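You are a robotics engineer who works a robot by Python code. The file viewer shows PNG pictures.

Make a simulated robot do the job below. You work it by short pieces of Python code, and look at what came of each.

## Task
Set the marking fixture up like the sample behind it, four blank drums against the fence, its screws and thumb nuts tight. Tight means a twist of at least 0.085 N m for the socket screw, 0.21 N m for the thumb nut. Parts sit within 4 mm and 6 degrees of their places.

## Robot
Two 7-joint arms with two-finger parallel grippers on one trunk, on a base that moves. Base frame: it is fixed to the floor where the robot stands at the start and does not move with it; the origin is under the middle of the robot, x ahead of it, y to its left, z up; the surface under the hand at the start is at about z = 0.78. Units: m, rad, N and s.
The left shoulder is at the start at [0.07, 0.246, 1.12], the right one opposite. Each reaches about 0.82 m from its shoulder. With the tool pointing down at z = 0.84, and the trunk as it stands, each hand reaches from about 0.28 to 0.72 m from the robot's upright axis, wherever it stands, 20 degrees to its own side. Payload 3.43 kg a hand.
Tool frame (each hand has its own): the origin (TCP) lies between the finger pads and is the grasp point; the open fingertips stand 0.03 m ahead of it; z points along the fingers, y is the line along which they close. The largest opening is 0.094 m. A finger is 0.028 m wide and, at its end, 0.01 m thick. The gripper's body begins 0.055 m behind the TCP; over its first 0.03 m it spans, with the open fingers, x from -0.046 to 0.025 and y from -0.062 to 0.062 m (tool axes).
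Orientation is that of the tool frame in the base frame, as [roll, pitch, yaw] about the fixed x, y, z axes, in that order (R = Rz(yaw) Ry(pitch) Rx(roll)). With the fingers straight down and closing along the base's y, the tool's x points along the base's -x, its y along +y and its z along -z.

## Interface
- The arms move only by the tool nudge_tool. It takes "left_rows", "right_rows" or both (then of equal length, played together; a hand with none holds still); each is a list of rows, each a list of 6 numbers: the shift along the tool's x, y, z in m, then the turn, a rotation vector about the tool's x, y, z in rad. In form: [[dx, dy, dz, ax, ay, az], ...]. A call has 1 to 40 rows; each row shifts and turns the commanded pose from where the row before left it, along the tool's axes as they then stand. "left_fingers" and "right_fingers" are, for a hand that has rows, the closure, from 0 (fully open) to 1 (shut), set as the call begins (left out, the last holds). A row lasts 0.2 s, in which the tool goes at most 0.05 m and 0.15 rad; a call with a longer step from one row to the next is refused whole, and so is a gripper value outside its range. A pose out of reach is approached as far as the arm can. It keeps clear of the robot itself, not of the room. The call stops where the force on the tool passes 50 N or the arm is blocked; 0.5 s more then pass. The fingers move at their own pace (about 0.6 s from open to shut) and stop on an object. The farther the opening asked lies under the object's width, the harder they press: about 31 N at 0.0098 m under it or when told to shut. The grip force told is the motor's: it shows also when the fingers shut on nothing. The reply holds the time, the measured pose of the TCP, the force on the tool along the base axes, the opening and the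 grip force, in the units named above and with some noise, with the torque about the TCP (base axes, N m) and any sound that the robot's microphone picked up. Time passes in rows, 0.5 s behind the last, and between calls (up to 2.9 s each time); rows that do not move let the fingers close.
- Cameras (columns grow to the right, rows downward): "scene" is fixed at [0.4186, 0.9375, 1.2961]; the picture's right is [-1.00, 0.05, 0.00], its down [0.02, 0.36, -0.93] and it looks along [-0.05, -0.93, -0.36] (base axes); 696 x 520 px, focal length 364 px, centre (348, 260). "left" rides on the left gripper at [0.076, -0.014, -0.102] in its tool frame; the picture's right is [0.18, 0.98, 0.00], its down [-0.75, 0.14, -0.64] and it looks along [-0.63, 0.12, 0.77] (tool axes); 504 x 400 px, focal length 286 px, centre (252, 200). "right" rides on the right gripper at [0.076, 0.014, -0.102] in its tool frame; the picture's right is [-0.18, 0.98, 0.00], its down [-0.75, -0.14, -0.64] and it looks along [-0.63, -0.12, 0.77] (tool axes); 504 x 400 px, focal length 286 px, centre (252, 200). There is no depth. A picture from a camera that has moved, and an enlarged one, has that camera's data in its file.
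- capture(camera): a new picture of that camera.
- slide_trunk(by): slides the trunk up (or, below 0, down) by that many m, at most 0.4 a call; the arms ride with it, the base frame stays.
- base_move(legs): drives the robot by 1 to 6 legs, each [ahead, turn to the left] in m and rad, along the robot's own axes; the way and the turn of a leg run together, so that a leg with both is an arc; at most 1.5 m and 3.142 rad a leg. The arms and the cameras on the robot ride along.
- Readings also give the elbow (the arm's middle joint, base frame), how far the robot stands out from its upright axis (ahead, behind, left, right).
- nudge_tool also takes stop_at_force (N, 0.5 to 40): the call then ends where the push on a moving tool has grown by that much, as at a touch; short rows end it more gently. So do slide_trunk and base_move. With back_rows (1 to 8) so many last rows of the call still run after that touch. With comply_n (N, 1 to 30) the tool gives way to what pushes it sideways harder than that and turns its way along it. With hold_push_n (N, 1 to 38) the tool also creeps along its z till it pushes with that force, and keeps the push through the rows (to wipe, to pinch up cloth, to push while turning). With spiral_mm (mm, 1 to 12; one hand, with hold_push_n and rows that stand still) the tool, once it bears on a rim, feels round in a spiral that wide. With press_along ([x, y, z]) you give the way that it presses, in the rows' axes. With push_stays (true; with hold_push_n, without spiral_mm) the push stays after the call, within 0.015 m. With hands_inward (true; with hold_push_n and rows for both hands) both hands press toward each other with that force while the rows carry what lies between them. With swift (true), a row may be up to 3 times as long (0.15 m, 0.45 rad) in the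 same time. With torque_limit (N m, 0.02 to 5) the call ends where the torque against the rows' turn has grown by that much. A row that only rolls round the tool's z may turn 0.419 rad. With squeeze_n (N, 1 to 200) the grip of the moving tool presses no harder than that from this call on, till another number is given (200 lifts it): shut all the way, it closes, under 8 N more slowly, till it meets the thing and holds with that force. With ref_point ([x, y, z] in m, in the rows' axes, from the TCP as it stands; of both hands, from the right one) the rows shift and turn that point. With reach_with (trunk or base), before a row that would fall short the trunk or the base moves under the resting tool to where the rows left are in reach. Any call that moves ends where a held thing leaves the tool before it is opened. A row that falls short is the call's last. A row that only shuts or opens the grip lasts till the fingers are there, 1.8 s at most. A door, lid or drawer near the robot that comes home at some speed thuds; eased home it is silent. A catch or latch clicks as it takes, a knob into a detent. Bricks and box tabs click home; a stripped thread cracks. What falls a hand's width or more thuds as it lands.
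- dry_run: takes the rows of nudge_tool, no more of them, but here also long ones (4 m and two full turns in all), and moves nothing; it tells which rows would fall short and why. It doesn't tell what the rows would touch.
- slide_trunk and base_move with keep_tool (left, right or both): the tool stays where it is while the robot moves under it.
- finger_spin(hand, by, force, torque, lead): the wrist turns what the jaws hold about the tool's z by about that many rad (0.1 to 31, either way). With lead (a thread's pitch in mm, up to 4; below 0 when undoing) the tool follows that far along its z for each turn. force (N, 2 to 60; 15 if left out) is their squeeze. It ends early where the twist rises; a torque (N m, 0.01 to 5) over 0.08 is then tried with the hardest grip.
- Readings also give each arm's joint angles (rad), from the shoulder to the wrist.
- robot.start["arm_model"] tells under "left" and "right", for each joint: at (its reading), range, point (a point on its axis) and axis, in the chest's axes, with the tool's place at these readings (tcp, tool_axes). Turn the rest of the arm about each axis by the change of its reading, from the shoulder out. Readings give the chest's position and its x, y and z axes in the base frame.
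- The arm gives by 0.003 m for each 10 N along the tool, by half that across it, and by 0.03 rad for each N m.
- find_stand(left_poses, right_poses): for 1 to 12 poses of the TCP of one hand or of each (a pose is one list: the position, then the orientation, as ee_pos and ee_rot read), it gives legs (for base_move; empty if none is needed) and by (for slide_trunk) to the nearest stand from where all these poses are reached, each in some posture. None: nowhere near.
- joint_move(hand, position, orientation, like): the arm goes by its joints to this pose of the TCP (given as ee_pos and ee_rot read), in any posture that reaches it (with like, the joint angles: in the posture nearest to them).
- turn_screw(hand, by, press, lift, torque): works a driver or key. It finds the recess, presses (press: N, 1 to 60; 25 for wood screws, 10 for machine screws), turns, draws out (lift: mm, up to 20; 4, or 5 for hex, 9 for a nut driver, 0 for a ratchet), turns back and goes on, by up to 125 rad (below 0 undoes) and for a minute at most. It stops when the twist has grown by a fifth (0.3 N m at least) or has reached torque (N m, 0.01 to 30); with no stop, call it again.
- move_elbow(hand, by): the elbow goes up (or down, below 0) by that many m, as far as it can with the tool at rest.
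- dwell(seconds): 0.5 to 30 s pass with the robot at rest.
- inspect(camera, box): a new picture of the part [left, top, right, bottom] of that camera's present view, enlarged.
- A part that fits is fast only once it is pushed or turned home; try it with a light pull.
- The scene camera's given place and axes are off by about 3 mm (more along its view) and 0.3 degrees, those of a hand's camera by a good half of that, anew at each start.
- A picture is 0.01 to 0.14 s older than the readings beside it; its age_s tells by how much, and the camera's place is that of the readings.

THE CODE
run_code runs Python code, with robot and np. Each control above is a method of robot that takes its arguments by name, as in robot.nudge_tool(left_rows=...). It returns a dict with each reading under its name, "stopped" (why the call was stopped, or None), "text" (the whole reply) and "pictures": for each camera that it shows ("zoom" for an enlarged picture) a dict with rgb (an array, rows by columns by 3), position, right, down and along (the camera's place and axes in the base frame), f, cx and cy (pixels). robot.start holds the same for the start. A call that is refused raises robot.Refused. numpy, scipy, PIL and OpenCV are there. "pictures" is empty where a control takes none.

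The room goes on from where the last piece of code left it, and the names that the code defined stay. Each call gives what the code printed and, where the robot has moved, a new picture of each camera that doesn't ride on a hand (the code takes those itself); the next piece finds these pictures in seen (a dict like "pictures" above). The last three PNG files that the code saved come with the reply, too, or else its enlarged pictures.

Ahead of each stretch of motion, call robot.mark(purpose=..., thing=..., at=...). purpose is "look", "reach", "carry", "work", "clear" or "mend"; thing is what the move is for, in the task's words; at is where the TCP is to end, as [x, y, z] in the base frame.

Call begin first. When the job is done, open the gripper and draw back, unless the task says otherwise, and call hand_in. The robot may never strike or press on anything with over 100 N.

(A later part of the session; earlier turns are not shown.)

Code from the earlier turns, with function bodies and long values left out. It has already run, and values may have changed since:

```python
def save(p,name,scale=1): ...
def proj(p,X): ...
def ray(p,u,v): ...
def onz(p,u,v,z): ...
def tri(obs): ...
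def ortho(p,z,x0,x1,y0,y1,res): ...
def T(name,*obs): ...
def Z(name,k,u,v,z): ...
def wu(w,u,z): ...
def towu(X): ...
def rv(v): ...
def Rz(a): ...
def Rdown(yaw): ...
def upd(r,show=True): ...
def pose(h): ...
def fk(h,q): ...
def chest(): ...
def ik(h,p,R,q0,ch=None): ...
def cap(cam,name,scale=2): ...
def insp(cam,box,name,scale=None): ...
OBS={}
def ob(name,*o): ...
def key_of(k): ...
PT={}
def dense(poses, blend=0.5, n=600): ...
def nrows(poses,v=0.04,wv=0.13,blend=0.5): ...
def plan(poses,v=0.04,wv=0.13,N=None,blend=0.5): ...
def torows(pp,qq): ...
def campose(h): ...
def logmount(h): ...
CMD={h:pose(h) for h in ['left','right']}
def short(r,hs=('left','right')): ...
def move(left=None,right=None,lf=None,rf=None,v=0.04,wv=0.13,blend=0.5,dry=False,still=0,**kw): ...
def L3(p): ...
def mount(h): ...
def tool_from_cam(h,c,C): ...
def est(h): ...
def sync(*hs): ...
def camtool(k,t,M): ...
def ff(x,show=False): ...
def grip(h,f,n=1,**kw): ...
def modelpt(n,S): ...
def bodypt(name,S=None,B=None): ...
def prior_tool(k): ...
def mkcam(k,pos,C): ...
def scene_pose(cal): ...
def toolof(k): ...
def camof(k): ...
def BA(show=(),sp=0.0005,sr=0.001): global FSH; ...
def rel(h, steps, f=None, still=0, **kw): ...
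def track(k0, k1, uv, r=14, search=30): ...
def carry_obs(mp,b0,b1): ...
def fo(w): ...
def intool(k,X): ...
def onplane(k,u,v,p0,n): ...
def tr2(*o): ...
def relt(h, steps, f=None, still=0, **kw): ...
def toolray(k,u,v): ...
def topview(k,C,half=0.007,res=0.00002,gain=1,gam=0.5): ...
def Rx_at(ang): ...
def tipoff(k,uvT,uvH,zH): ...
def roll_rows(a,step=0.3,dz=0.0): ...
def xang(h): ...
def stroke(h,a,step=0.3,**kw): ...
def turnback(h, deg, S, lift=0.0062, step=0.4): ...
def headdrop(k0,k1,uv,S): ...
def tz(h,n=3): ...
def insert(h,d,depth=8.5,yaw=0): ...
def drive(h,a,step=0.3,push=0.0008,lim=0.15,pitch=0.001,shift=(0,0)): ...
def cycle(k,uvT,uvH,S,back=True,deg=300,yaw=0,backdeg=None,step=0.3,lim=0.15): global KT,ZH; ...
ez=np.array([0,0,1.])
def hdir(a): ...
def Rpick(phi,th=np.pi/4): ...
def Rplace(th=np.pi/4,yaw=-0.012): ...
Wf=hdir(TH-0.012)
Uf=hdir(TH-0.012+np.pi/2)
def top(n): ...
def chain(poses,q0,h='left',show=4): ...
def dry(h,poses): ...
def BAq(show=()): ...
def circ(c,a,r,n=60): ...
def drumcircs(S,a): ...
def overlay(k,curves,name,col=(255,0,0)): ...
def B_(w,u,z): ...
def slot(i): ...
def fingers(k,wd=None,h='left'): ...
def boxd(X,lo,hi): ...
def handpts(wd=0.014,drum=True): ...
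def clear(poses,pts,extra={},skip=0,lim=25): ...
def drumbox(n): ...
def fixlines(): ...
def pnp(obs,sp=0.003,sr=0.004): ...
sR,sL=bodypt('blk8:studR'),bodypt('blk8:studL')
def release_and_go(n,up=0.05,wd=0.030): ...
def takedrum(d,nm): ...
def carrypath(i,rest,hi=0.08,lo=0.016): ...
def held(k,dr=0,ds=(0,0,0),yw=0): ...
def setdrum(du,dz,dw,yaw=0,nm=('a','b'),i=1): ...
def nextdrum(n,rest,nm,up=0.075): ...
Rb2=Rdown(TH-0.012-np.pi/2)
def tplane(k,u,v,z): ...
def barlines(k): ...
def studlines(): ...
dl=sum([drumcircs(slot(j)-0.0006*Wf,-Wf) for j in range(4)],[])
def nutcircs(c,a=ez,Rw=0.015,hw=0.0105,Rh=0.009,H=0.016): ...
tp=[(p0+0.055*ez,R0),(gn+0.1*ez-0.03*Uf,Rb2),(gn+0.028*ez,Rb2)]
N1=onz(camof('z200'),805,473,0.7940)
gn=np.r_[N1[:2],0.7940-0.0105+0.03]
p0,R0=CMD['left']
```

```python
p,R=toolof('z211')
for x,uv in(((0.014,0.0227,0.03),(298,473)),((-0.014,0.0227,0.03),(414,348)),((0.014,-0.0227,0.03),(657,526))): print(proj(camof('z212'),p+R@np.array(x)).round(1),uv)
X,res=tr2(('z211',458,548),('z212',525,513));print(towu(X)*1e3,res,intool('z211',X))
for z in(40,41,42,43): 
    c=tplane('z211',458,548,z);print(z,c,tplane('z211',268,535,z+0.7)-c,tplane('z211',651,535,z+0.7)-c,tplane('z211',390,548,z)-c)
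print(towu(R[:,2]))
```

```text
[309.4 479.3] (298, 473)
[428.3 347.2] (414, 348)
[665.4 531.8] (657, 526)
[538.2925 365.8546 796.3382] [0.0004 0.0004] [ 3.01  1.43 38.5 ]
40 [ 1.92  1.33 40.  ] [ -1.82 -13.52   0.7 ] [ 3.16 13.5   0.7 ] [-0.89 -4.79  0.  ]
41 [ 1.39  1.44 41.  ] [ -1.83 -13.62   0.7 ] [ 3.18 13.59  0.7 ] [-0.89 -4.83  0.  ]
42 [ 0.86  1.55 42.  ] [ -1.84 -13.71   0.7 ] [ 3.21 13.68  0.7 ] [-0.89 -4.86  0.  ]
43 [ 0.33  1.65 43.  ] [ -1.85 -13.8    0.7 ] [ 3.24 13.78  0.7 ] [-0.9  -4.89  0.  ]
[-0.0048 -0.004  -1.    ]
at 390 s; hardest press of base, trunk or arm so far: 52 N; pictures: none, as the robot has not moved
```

```python
d=np.array([1.4,1.15,-21.8,4,-5,1])
r=rel('left',[d*f for f in (0.27,0.36,0.26,0.11)])
r=grip('left',1.0,squeeze_n=200)
insp('left',[195,90,325,193],'z214');insp('scene',[222,325,267,365],'z215')
```

```text
t 390.9 stopped None
left wuz [540.5 364.7 813.1] dCMD [2.1 0.5 0. ] [-3. -4. -2.] F [ 0.3 -0.   0. ] T [-0.01  0.03  0.01] w 0.0442 g 0.3 q [2.642, 0.833, -0.129, 2.295, -1.26, -0.724, -0.585]
  > left joints allow a turn about the tool's z of: [2.618, -5.76]
  > hardest press of base, trunk or arm so far: 52 N
  > stops so far: 1
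t 391.8 stopped None
left wuz [540.6 364.8 812.7] dCMD [-0.   0.2 -0.2] [-1. -1.  0.] F [-0.7  0.6  0.8] T [0.03 0.01 0.  ] w 0.0261 g 31.2 q [2.641, 0.833, -0.129, 2.295, -1.262, -0.723, -0.585]
  > left joints allow a turn about the tool's z of: [2.618, -5.76]
  > hardest press of base, trunk or arm so far: 52 N
  > stops so far: 1
at 392 s; hardest press of base, trunk or arm so far: 52 N; pictures: scene, z214.png, z215.png
```

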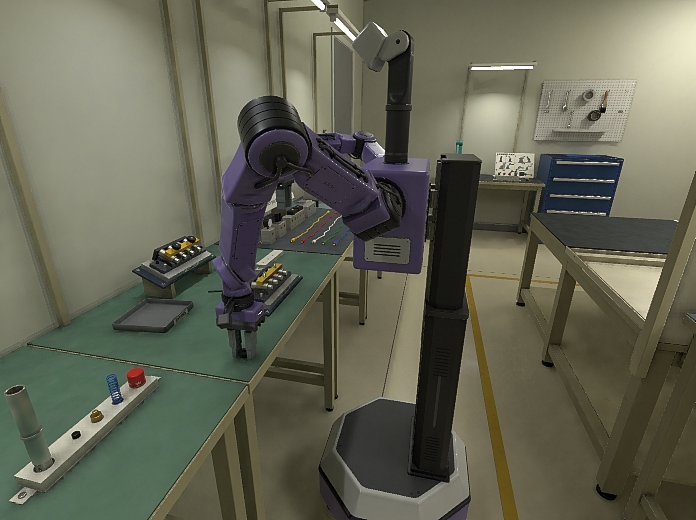

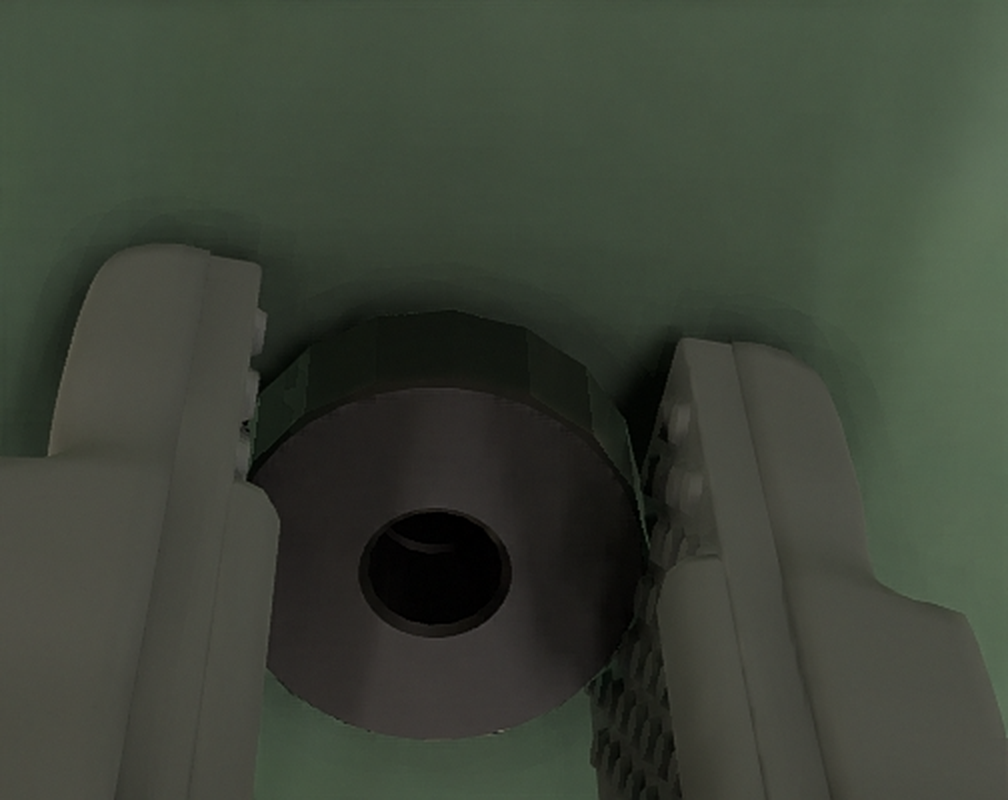

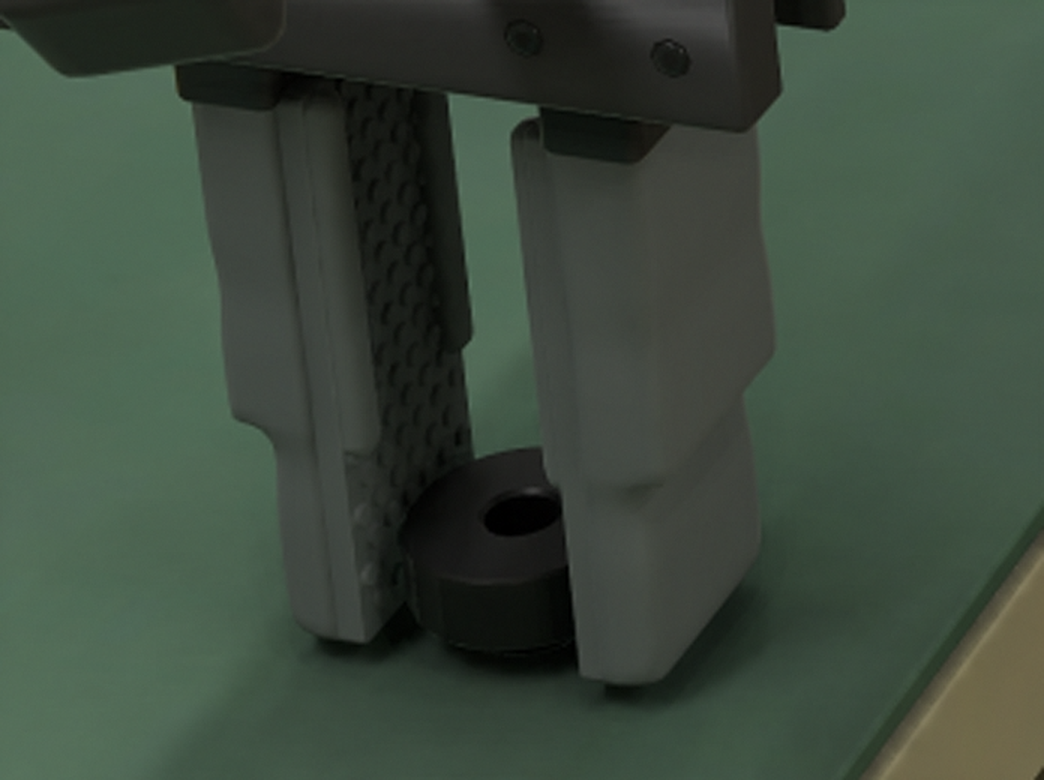

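```python
for z in(18,19,20): 
    c=tplane('z214',435,573,z);print(z,c,tplane('z214',359,573,z)-c,tplane('z214',511,573,z)-c)
sync('left');p0,R0=CMD['left']
hov=B_(0,38,870+6+34)+0.0008*Wf+0.001*Uf
path=[(p0+0.08*ez,R0),(hov+0.022*ez+0.07*Uf-0.02*Wf,Rb2),(hov+0.018*ez,Rb2),(hov,Rb2)]
robot.mark(purpose='carry',thing='thumb nut',at=L3(B_(0,38,903)))
move(left=path,dry=True)
r=move(left=path,v=0.035)
cap('left','l14');insp('left',[195,60,335,171],'z216');insp('scene',[238,245,293,286],'z217')
```

```text
18 [ 0.6 -0.1 18. ] [-0.88 -4.81  0.  ] [0.89 4.82 0.  ]
19 [-0.03  0.02 19.  ] [-0.89 -4.85  0.  ] [0.89 4.85 0.  ]
20 [-0.67  0.14 20.  ] [-0.9 -4.9  0. ] [0.9  4.89 0.  ]
12 every row is in reach
t 395.0 stopped None
left wuz [617.6  76.9 909.9] dCMD [ 1.3 -0.2 -0.1] [-0. -2.  6.] F [-0.4 -0.  -0.2] T [ 0.02  0.01 -0.01] w 0.0261 g 30.9 q [2.398, 0.131, 0.684, 1.936, -0.525, -0.939, -0.255]
  > left joints allow a turn about the tool's z of: [3.84, -2.094]
  > hardest press of base, trunk or arm so far: 52 N
  > stops so far: 1
at 395 s; hardest press of base, trunk or arm so far: 52 N; pictures: scene, l14.png, z216.png, z217.png
```

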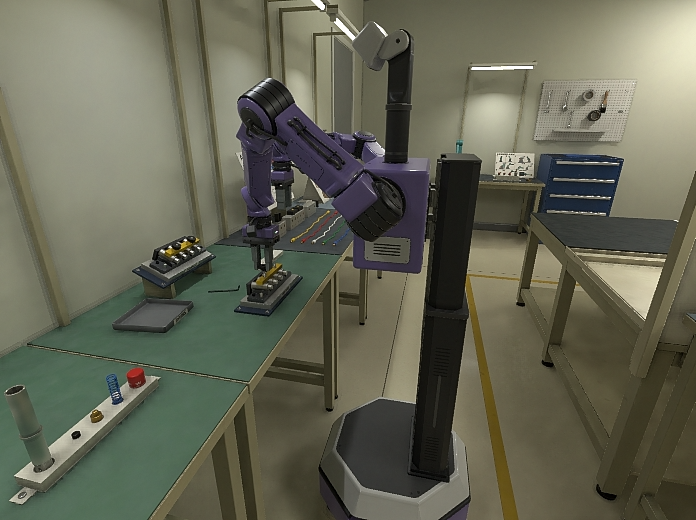

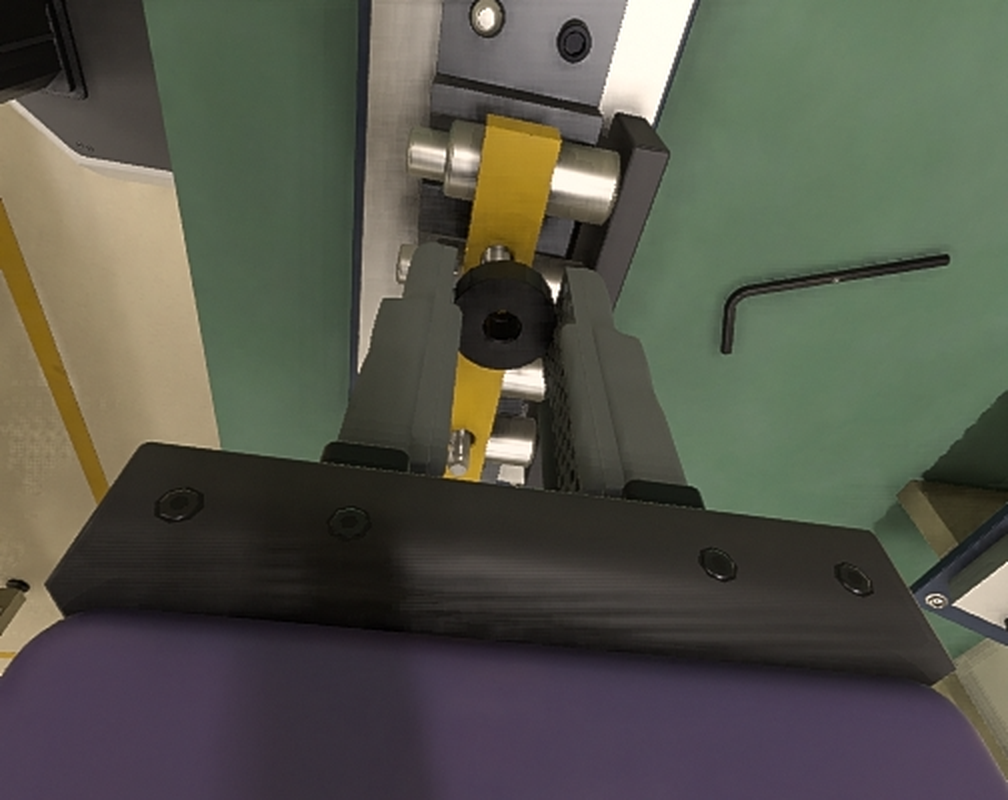

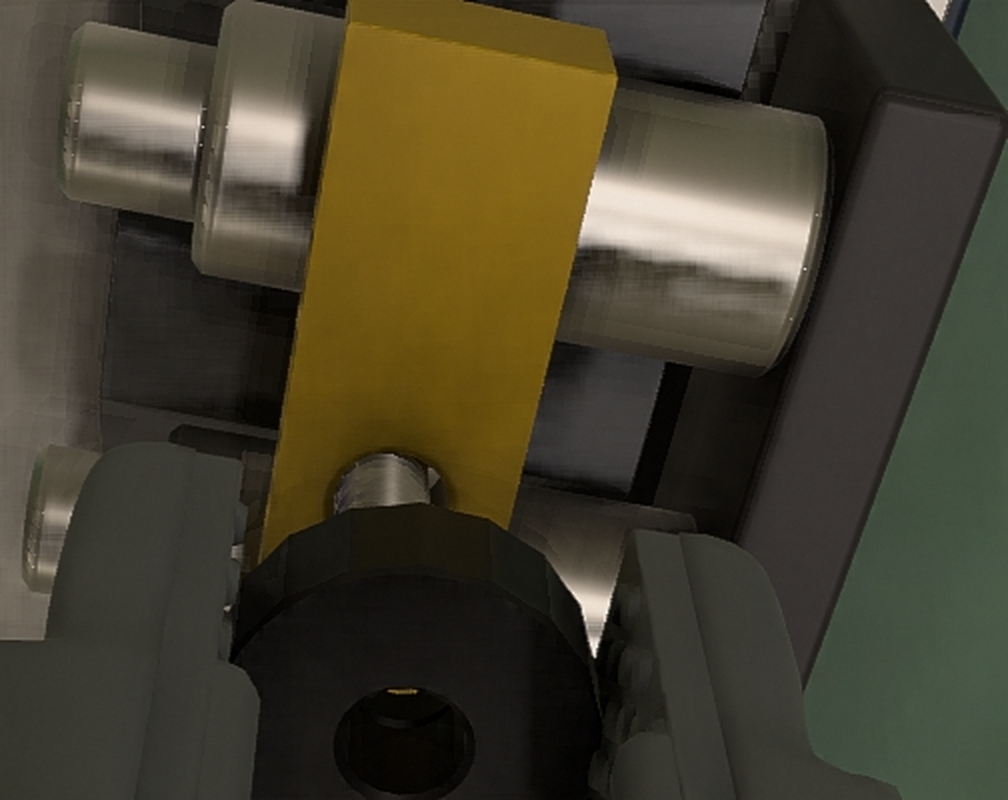

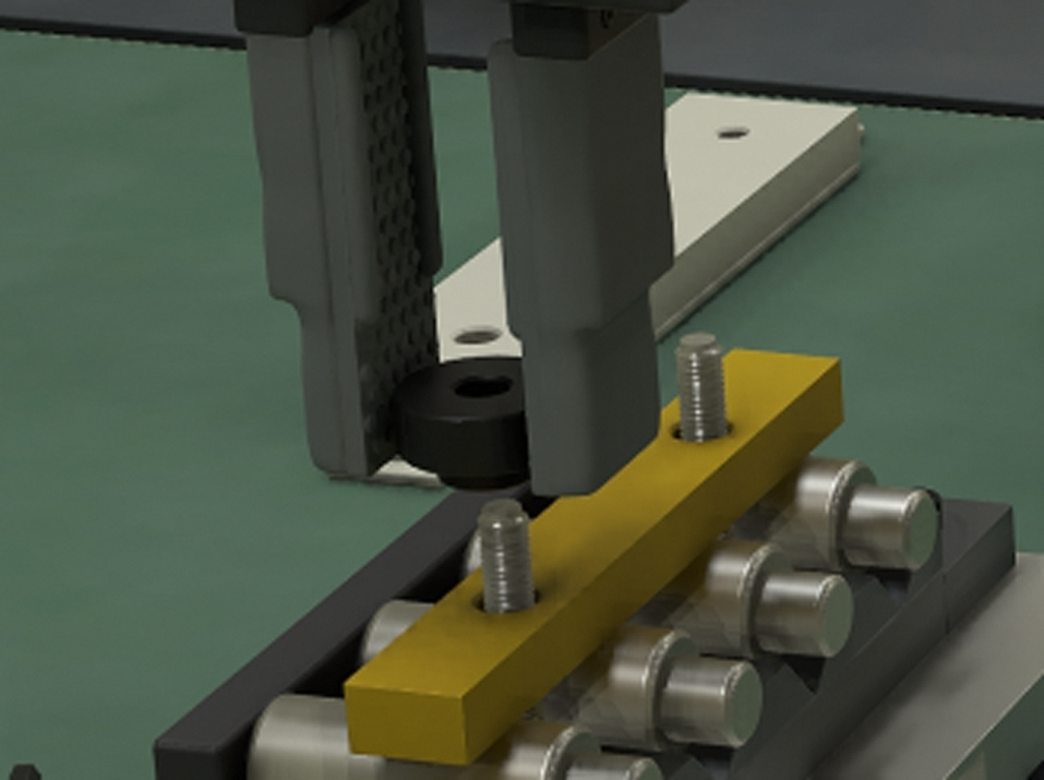

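```python
def nutcircs(c,a=ez,Rw=0.0138,hw=0.010,Rh=0.008,H=0.015): return [circ(c,a,Rw),circ(c-a*hw,a,Rw),circ(c-a*H,a,Rh),circ(c,a,0.0049)]
def studlines2(): return sum([[circ(B_(0,u,870.1),ez,0.0028),circ(B_(0,u,868.8),ez,0.004),circ(B_(0,u,853.5),ez,0.004)] for u in(-38,38)],[])
p,R=toolof('z216');c=p+R@np.array([0,0,0.019])
overlay('z216',nutcircs(c,-R[:,2])+studlines2()+dl+fixlines()[2:3],'o1');overlay('z217',nutcircs(c,-R[:,2])+studlines2(),'o2')
print(intool('z216',sL),towu(R[:,2]))
print(proj(camof('l14'),np.array([sR,PT['pinL'],PT['scrL']])).round(1))
```

```text
[-0.64 -2.14 39.52] [ 0.002   0.0001 -1.    ]
[[457.4 471.5]
 [483.   30.5]
 [573.4  49.7]]
at 395 s; hardest press of base, trunk or arm so far: 52 N; pictures: o1.png, o2.png
```

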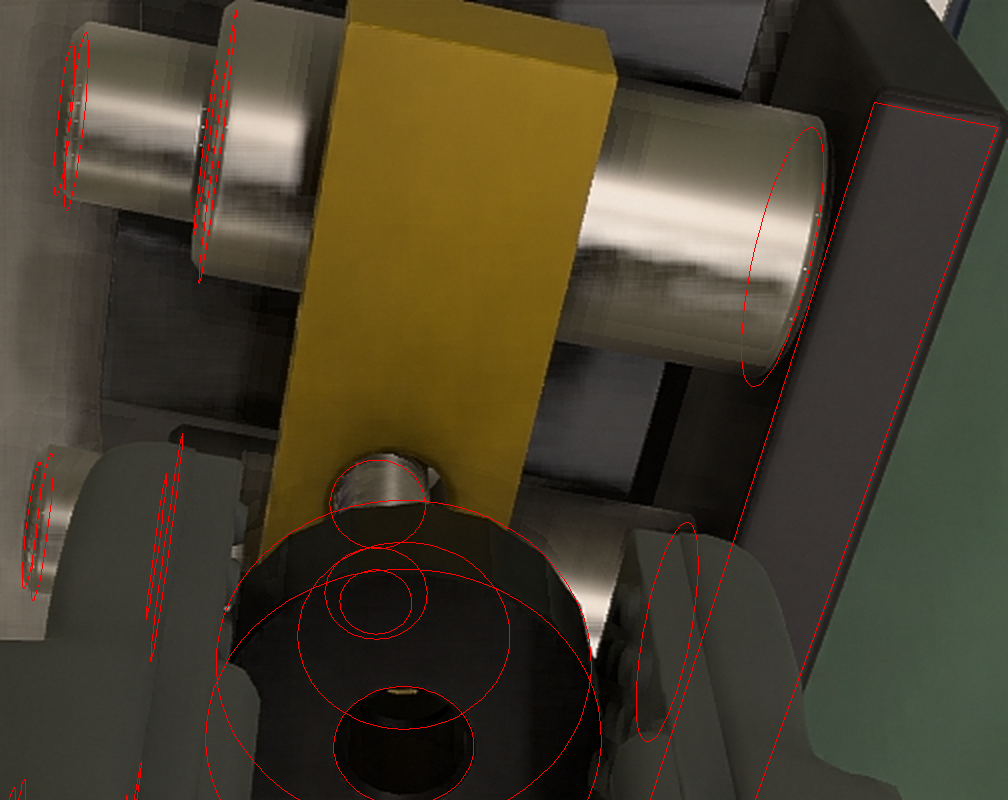

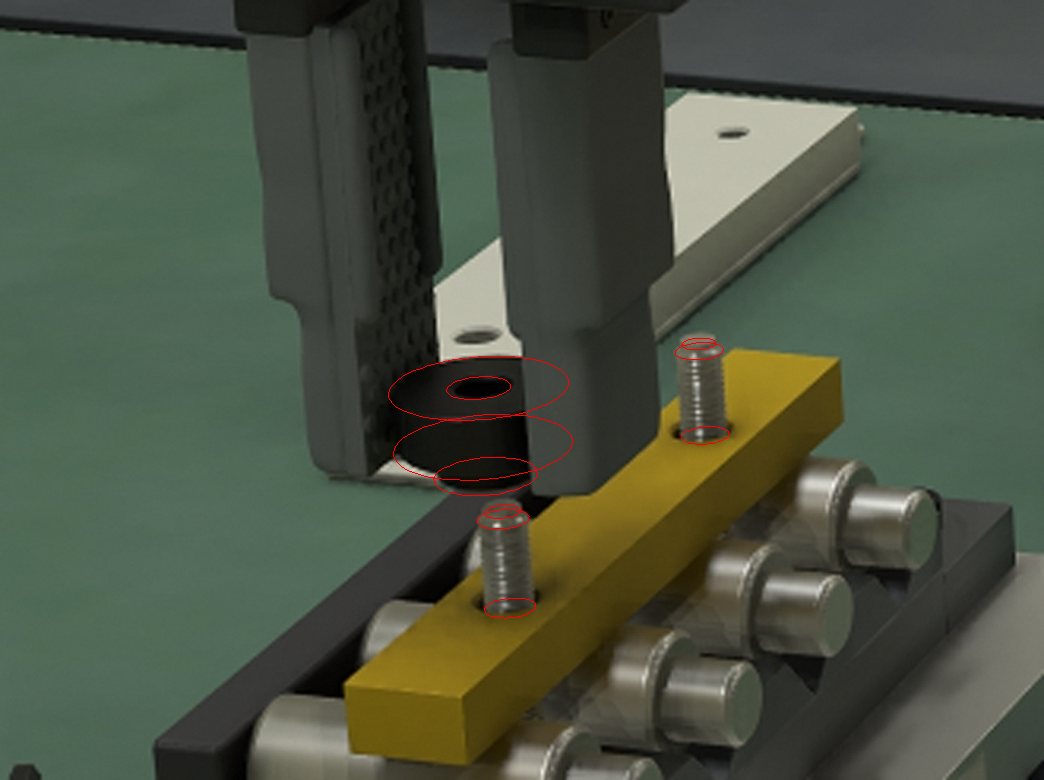

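```python
r=relt('left',[(-0.1,-1.7,2),(0,0,2)]+[(0,0,1.2)]*8,stop_at_force=3)
insp('left',[195,60,335,171],'z218');insp('scene',[238,245,293,286],'z219')
```

```text
t 396.8 stopped stopped in row 7 (left hand): the force on the tool changed by as much as was asked; the commanded pose now lies on the row's line, as far along as the tool got
left wuz [616.6  76.5 904. ] dCMD [ 0.3 -0.2  0.2] [ 0. -0. -0.] F [ 0.2  0.5 -0.8] T [ 0.01 -0.02  0.01] w 0.0261 g 31.1 q [2.388, 0.12, 0.677, 1.937, -0.539, -0.918, -0.251]
  > left joints allow a turn about the tool's z of: [3.491, -1.92]
  > hardest press of base, trunk or arm so far: 52 N
  > stops so far: 1
  > stopped in row 7 (left hand): the force on the tool changed by as much as was asked; the commanded pose now lies on the row's line, as far along as the tool got
at 397 s; hardest press of base, trunk or arm so far: 52 N; pictures: scene, z218.png, z219.png
```

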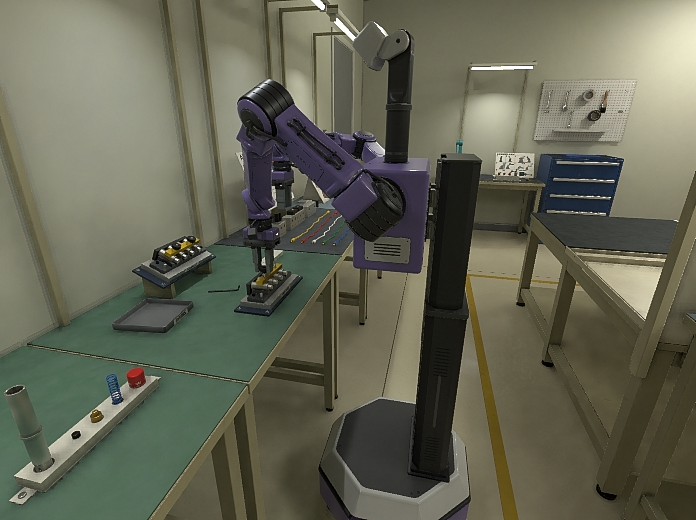

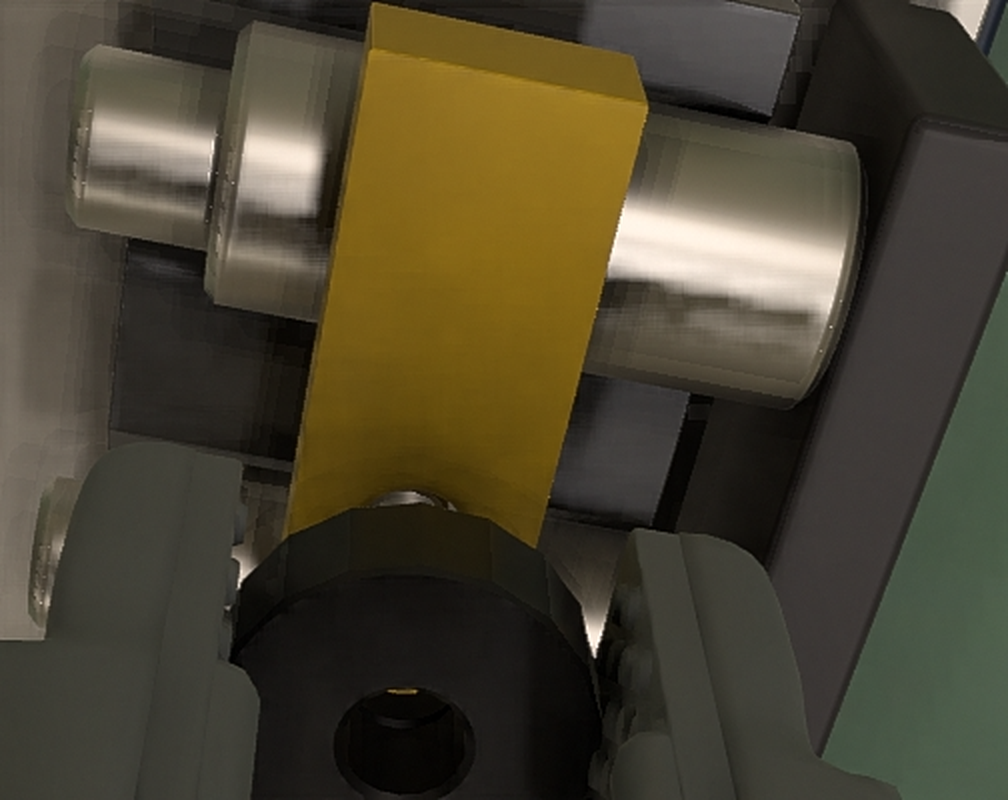

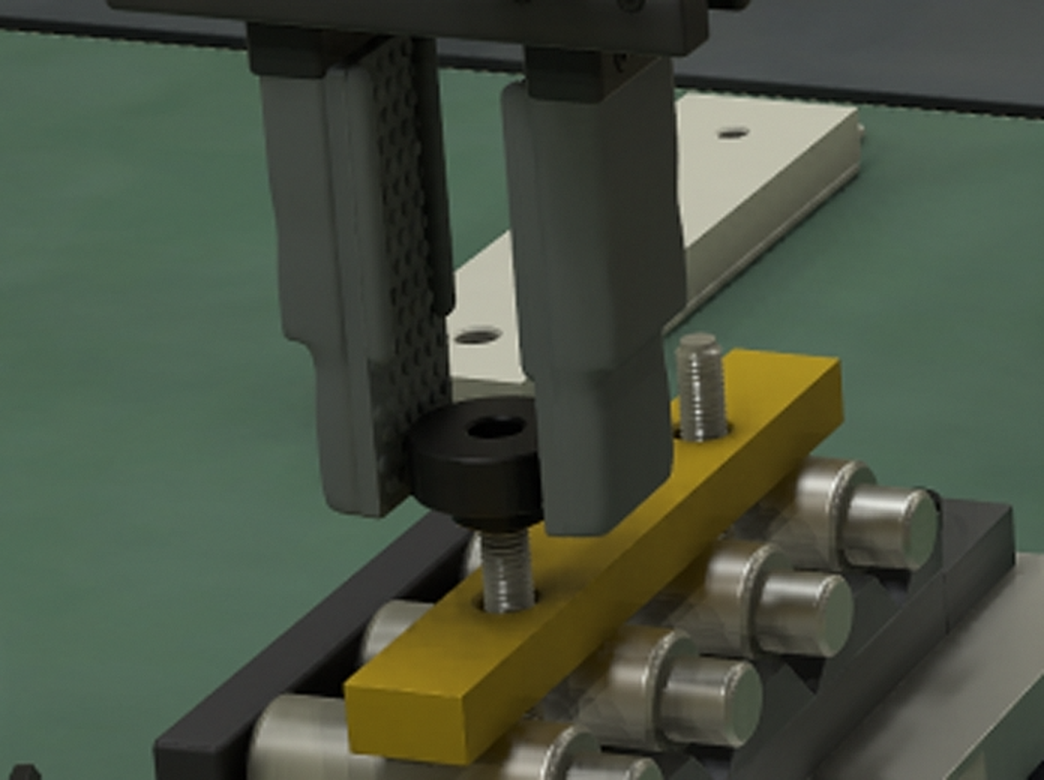

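```python
p,R=toolof('z218');c=p+R@np.array([0,0,0.019])
overlay('z218',nutcircs(c,-R[:,2])+studlines2()+dl+fixlines()[2:3],'o1');overlay('z219',nutcircs(c,-R[:,2])+studlines2(),'o2')
print(intool('z218',sL),towu(R[:,2]))
print(robot.dry_run(left_rows=[[0,0,0,0,0,0.3]]*10)['text'])
```

```text
[-0.63 -0.83 33.09] [ 0.0015 -0.0001 -1.    ]
every row is in reach
at 397 s; hardest press of base, trunk or arm so far: 52 N; pictures: scene, o1.png, o2.png
```

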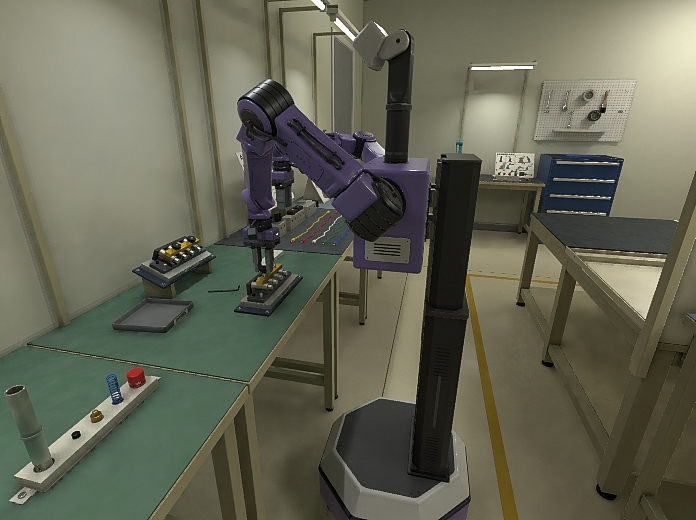

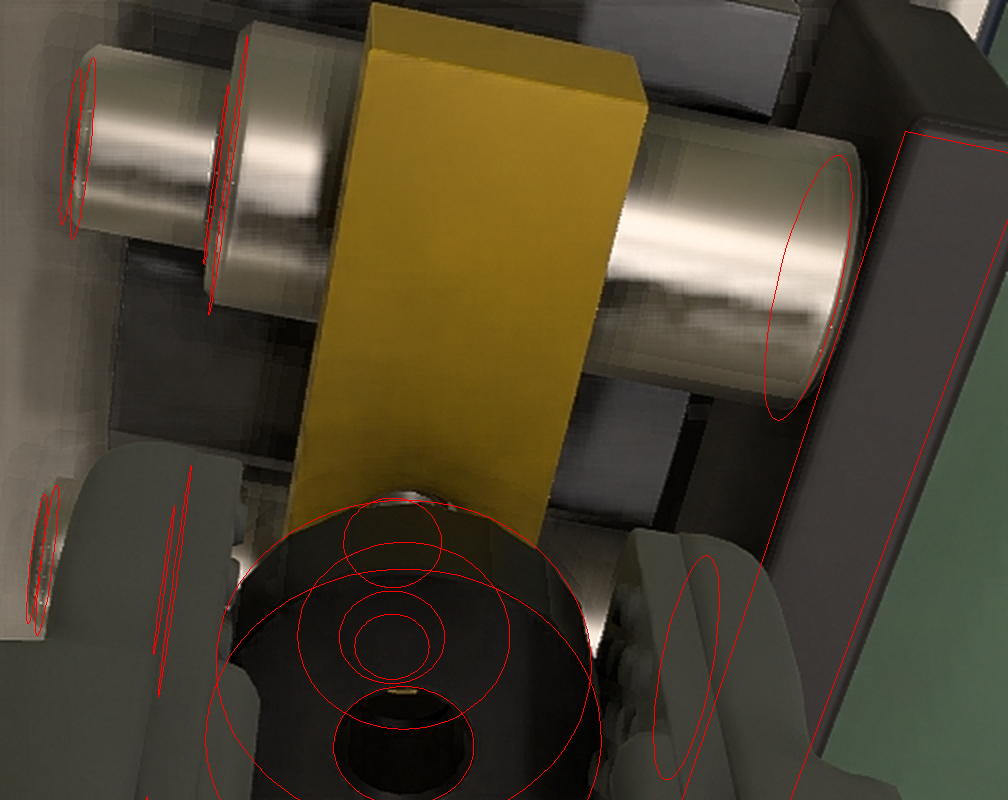

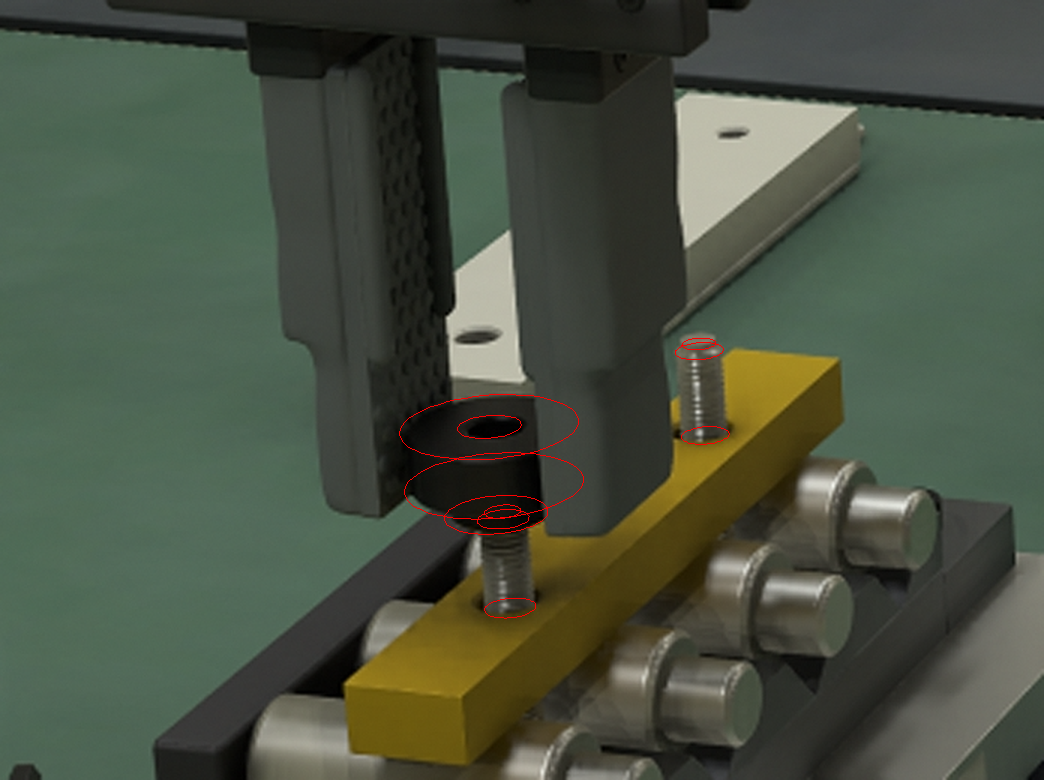

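```python
robot.mark(purpose='work',thing='thumb nut',at=L3(B_(0,38,887)))
r=drive('left',3.0,step=0.3,push=0.0015,lim=0.15,pitch=0.00125)
insp('left',[195,90,325,193],'z220');insp('scene',[238,245,293,286],'z221')
```

```text
t 399.6 stopped None
left wuz [615.3  75.6 900.7] dCMD [-0.  -0.6  0.4] [ 1.  0. -1.] F [0.3 0.2 0. ] T [0.02 0.01 0.  ] w 0.0261 g 31.4 q [1.908, 0.478, 1.157, 1.939, -0.951, -1.464, -2.789]
  > left joints allow a turn about the tool's z of: [0.873, -5.061]
  > hardest press of base, trunk or arm so far: 52 N
  > stops so far: 1
x angle -82.3 tilt [3. 0.] elbow [0.5222 0.3807 1.1979]
at 400 s; hardest press of base, trunk or arm so far: 52 N; pictures: scene, z220.png, z221.png
```

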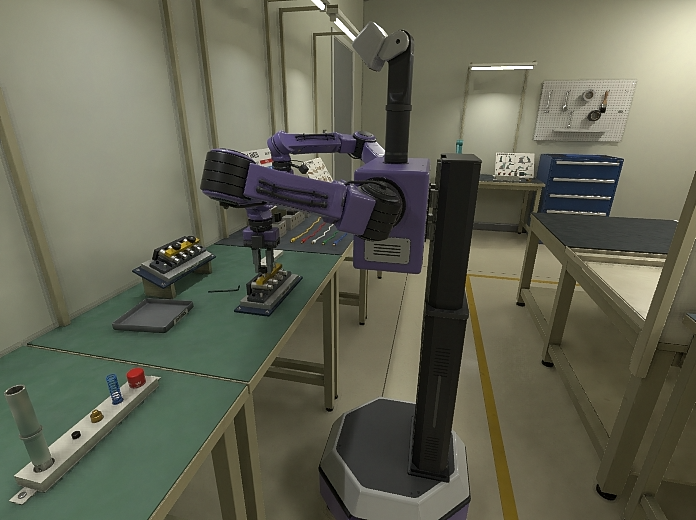

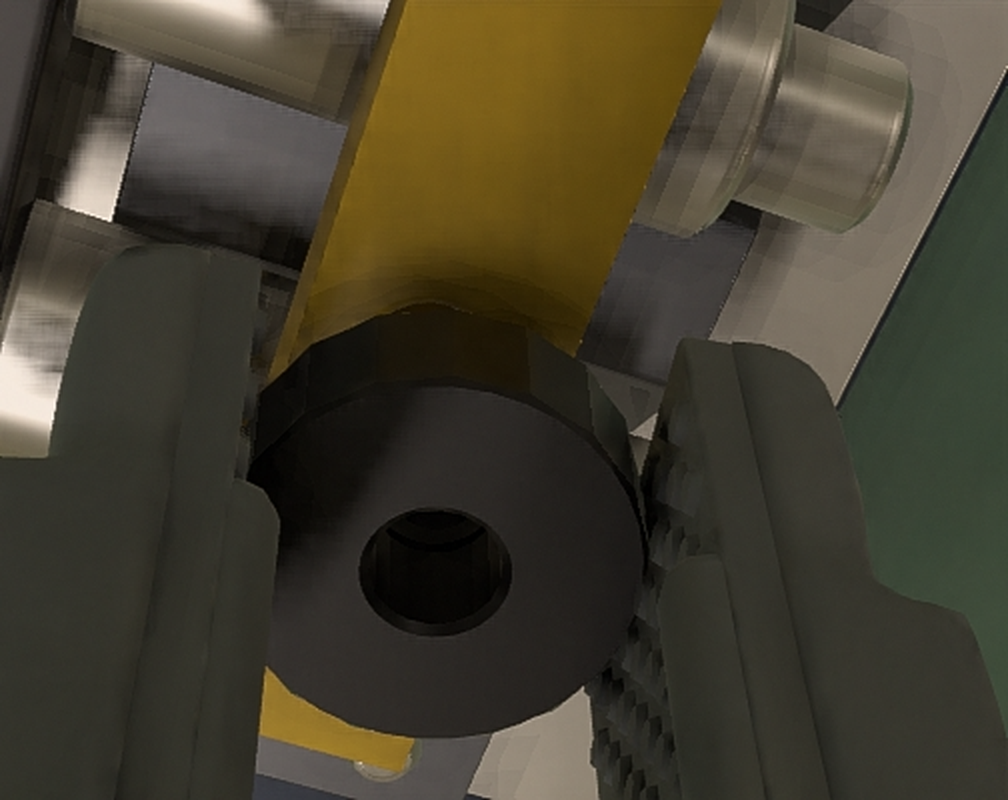

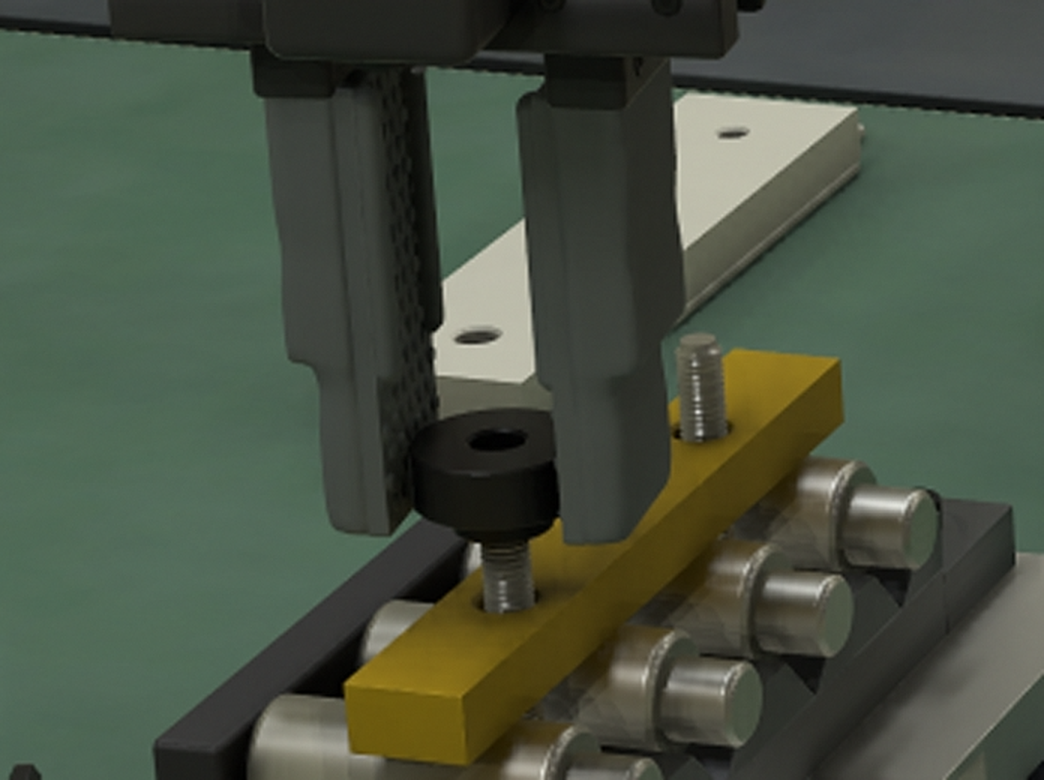

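```python
r=relt('left',[(0,0,-0.6),(0,0,-0.6)],still=2);print(r.get('left_mean force'))
insp('scene',[238,245,293,286],'z222');print(np.round(track('z221','z222',(497,440),r=25),2))
```

```text
t 400.5 stopped None
left wuz [615.6  75.3 901.8] dCMD [-0.4 -1.2  0.6] [ 1. -0. -0.] F [-0.   0.4 -0.1] T [-0.    0.01  0.01] w 0.0261 g 31.1 q [1.909, 0.478, 1.157, 1.939, -0.949, -1.466, -2.789]
  > left joints allow a turn about the tool's z of: [0.873, -5.061]
  > hardest press of base, trunk or arm so far: 52 N
  > stops so far: 1
[0.02, -0.19, -0.07]
[495.2  435.7    0.98]
at 401 s; hardest press of base, trunk or arm so far: 52 N; pictures: scene, z222.png
```

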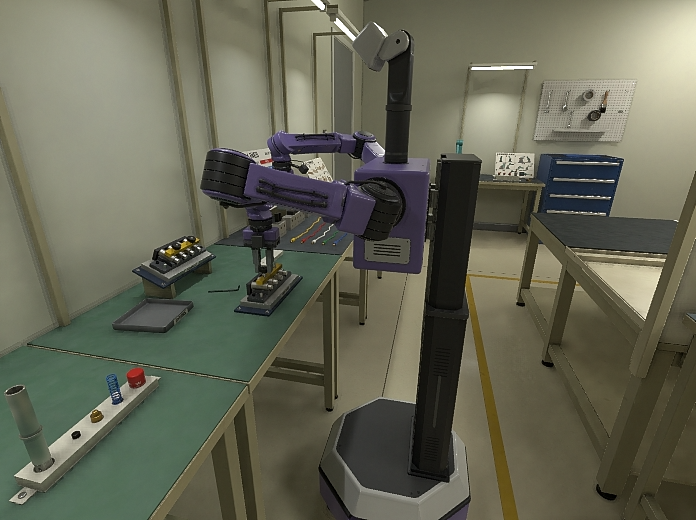

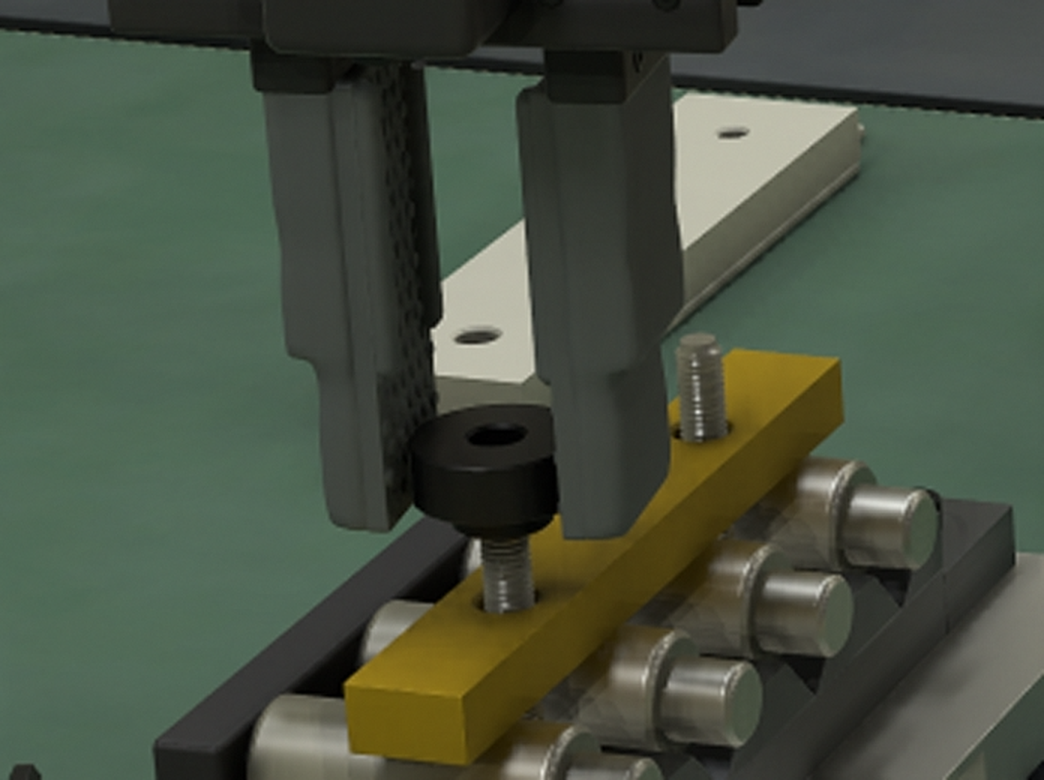

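```python
r=relt('left',[(0,0,1.0)]*9,stop_at_force=4)
insp('scene',[238,245,293,286],'z223');print(np.round(track('z221','z223',(497,440),r=25,search=60),2))
insp('left',[195,90,325,193],'z224')
```

```text
t 402.6 stopped None
left wuz [615.7  75.8 893.2] dCMD [ 0.7 -1.1  0.1] [ 1. -1.  0.] F [-0.9  0.2 -1.1] T [ 0.01  0.03 -0.01] w 0.0261 g 31.0 q [1.88, 0.482, 1.162, 1.936, -0.976, -1.464, -2.784]
  > left joints allow a turn about the tool's z of: [0.349, -5.061]
  > hardest press of base, trunk or arm so far: 52 N
  > stops so far: 1
[500.58 488.01   0.99]
at 403 s; hardest press of base, trunk or arm so far: 52 N; pictures: scene, z223.png, z224.png
```

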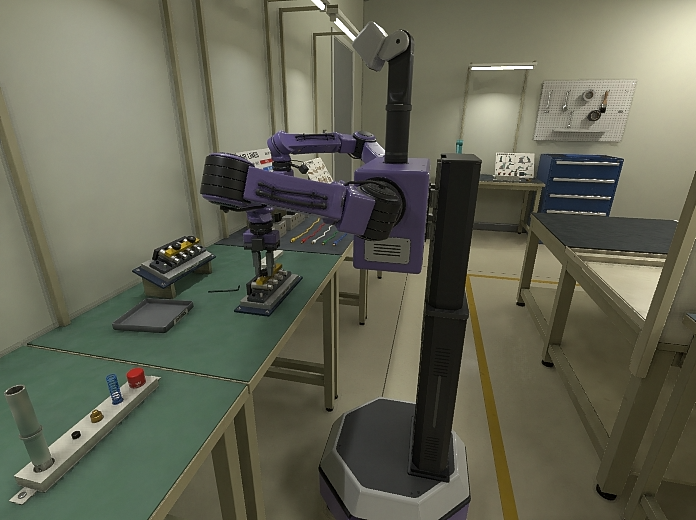

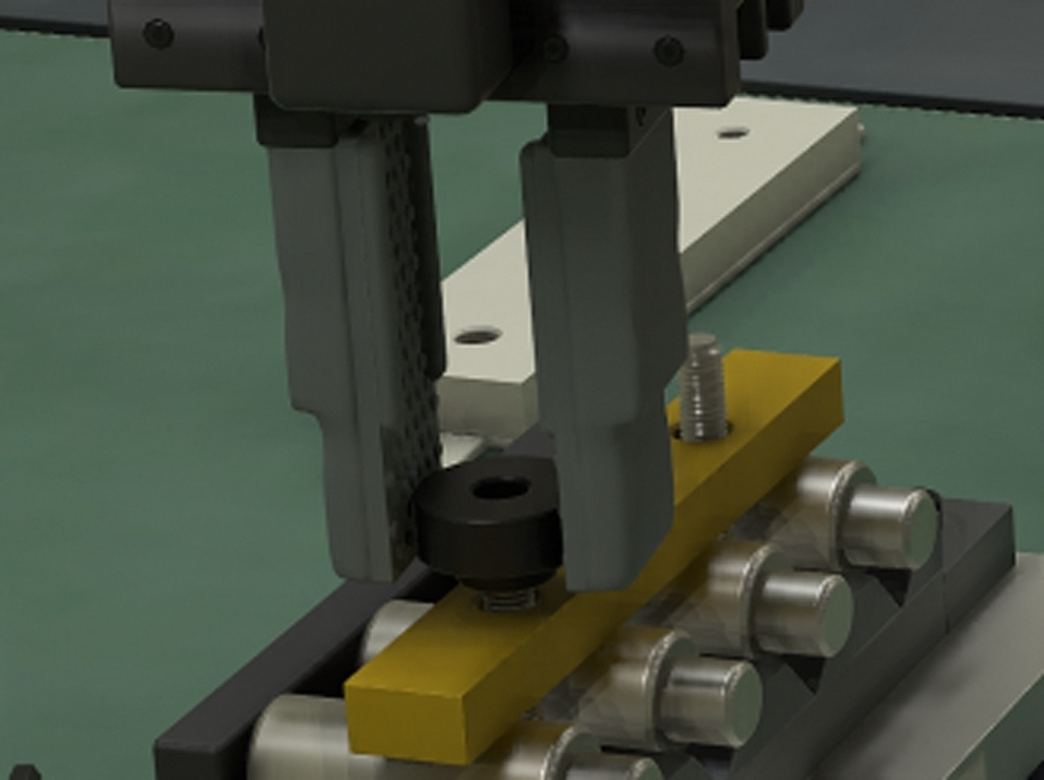

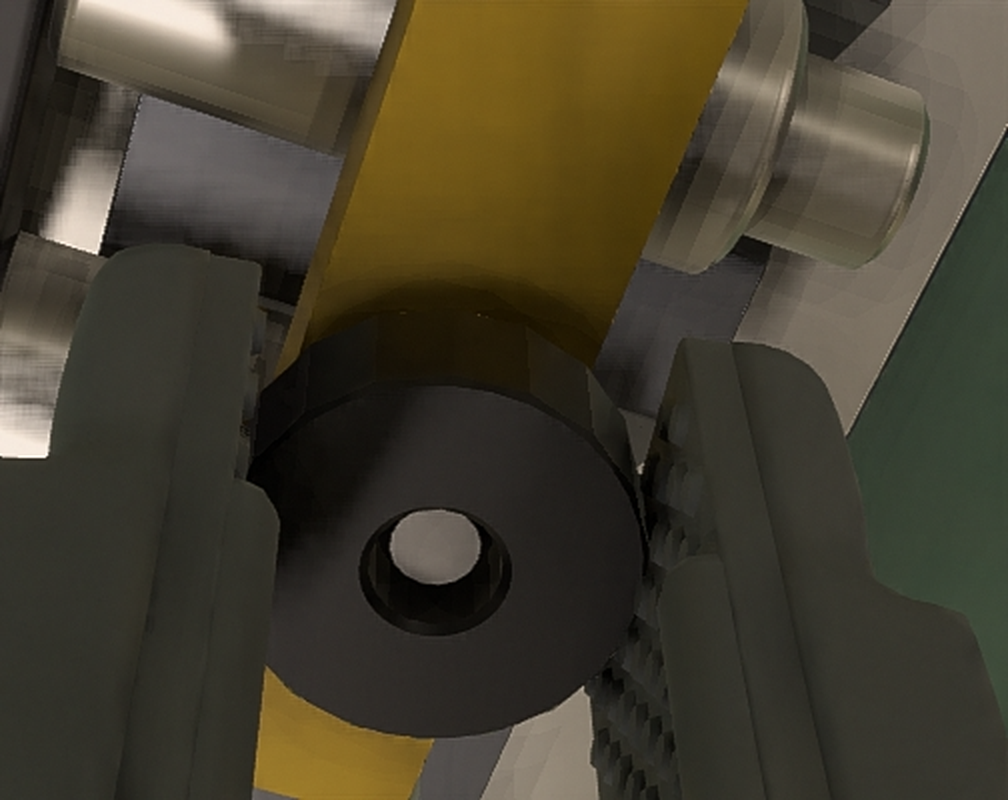

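```python
r=relt('left',[(0,0,1.0)]*9,stop_at_force=4)
insp('scene',[238,245,293,286],'z225');print(np.round(track('z223','z225',(500,488),r=25,search=60),2))
insp('left',[195,90,325,193],'z226')
```

```text
t 403.8 stopped stopped in row 3 (left hand): the force on the tool changed by as much as was asked; the commanded pose now lies on the row's line, as far along as the tool got
left wuz [615.6  75.7 893.1] dCMD [ 0.7 -1.1 -0. ] [ 1. -1.  0.] F [ 0.2 -0.3 -0.1] T [-0.    0.05 -0.04] w 0.0261 g 30.9 q [1.881, 0.482, 1.161, 1.937, -0.976, -1.463, -2.784]
  > left joints allow a turn about the tool's z of: [0.349, -5.061]
  > hardest press of base, trunk or arm so far: 52 N
  > stops so far: 1
  > stopped in row 3 (left hand): the force on the tool changed by as much as was asked; the commanded pose now lies on the row's line, as far along as the tool got
[500.12 488.04   1.  ]
at 404 s; hardest press of base, trunk or arm so far: 52 N; pictures: scene, z225.png, z226.png
```

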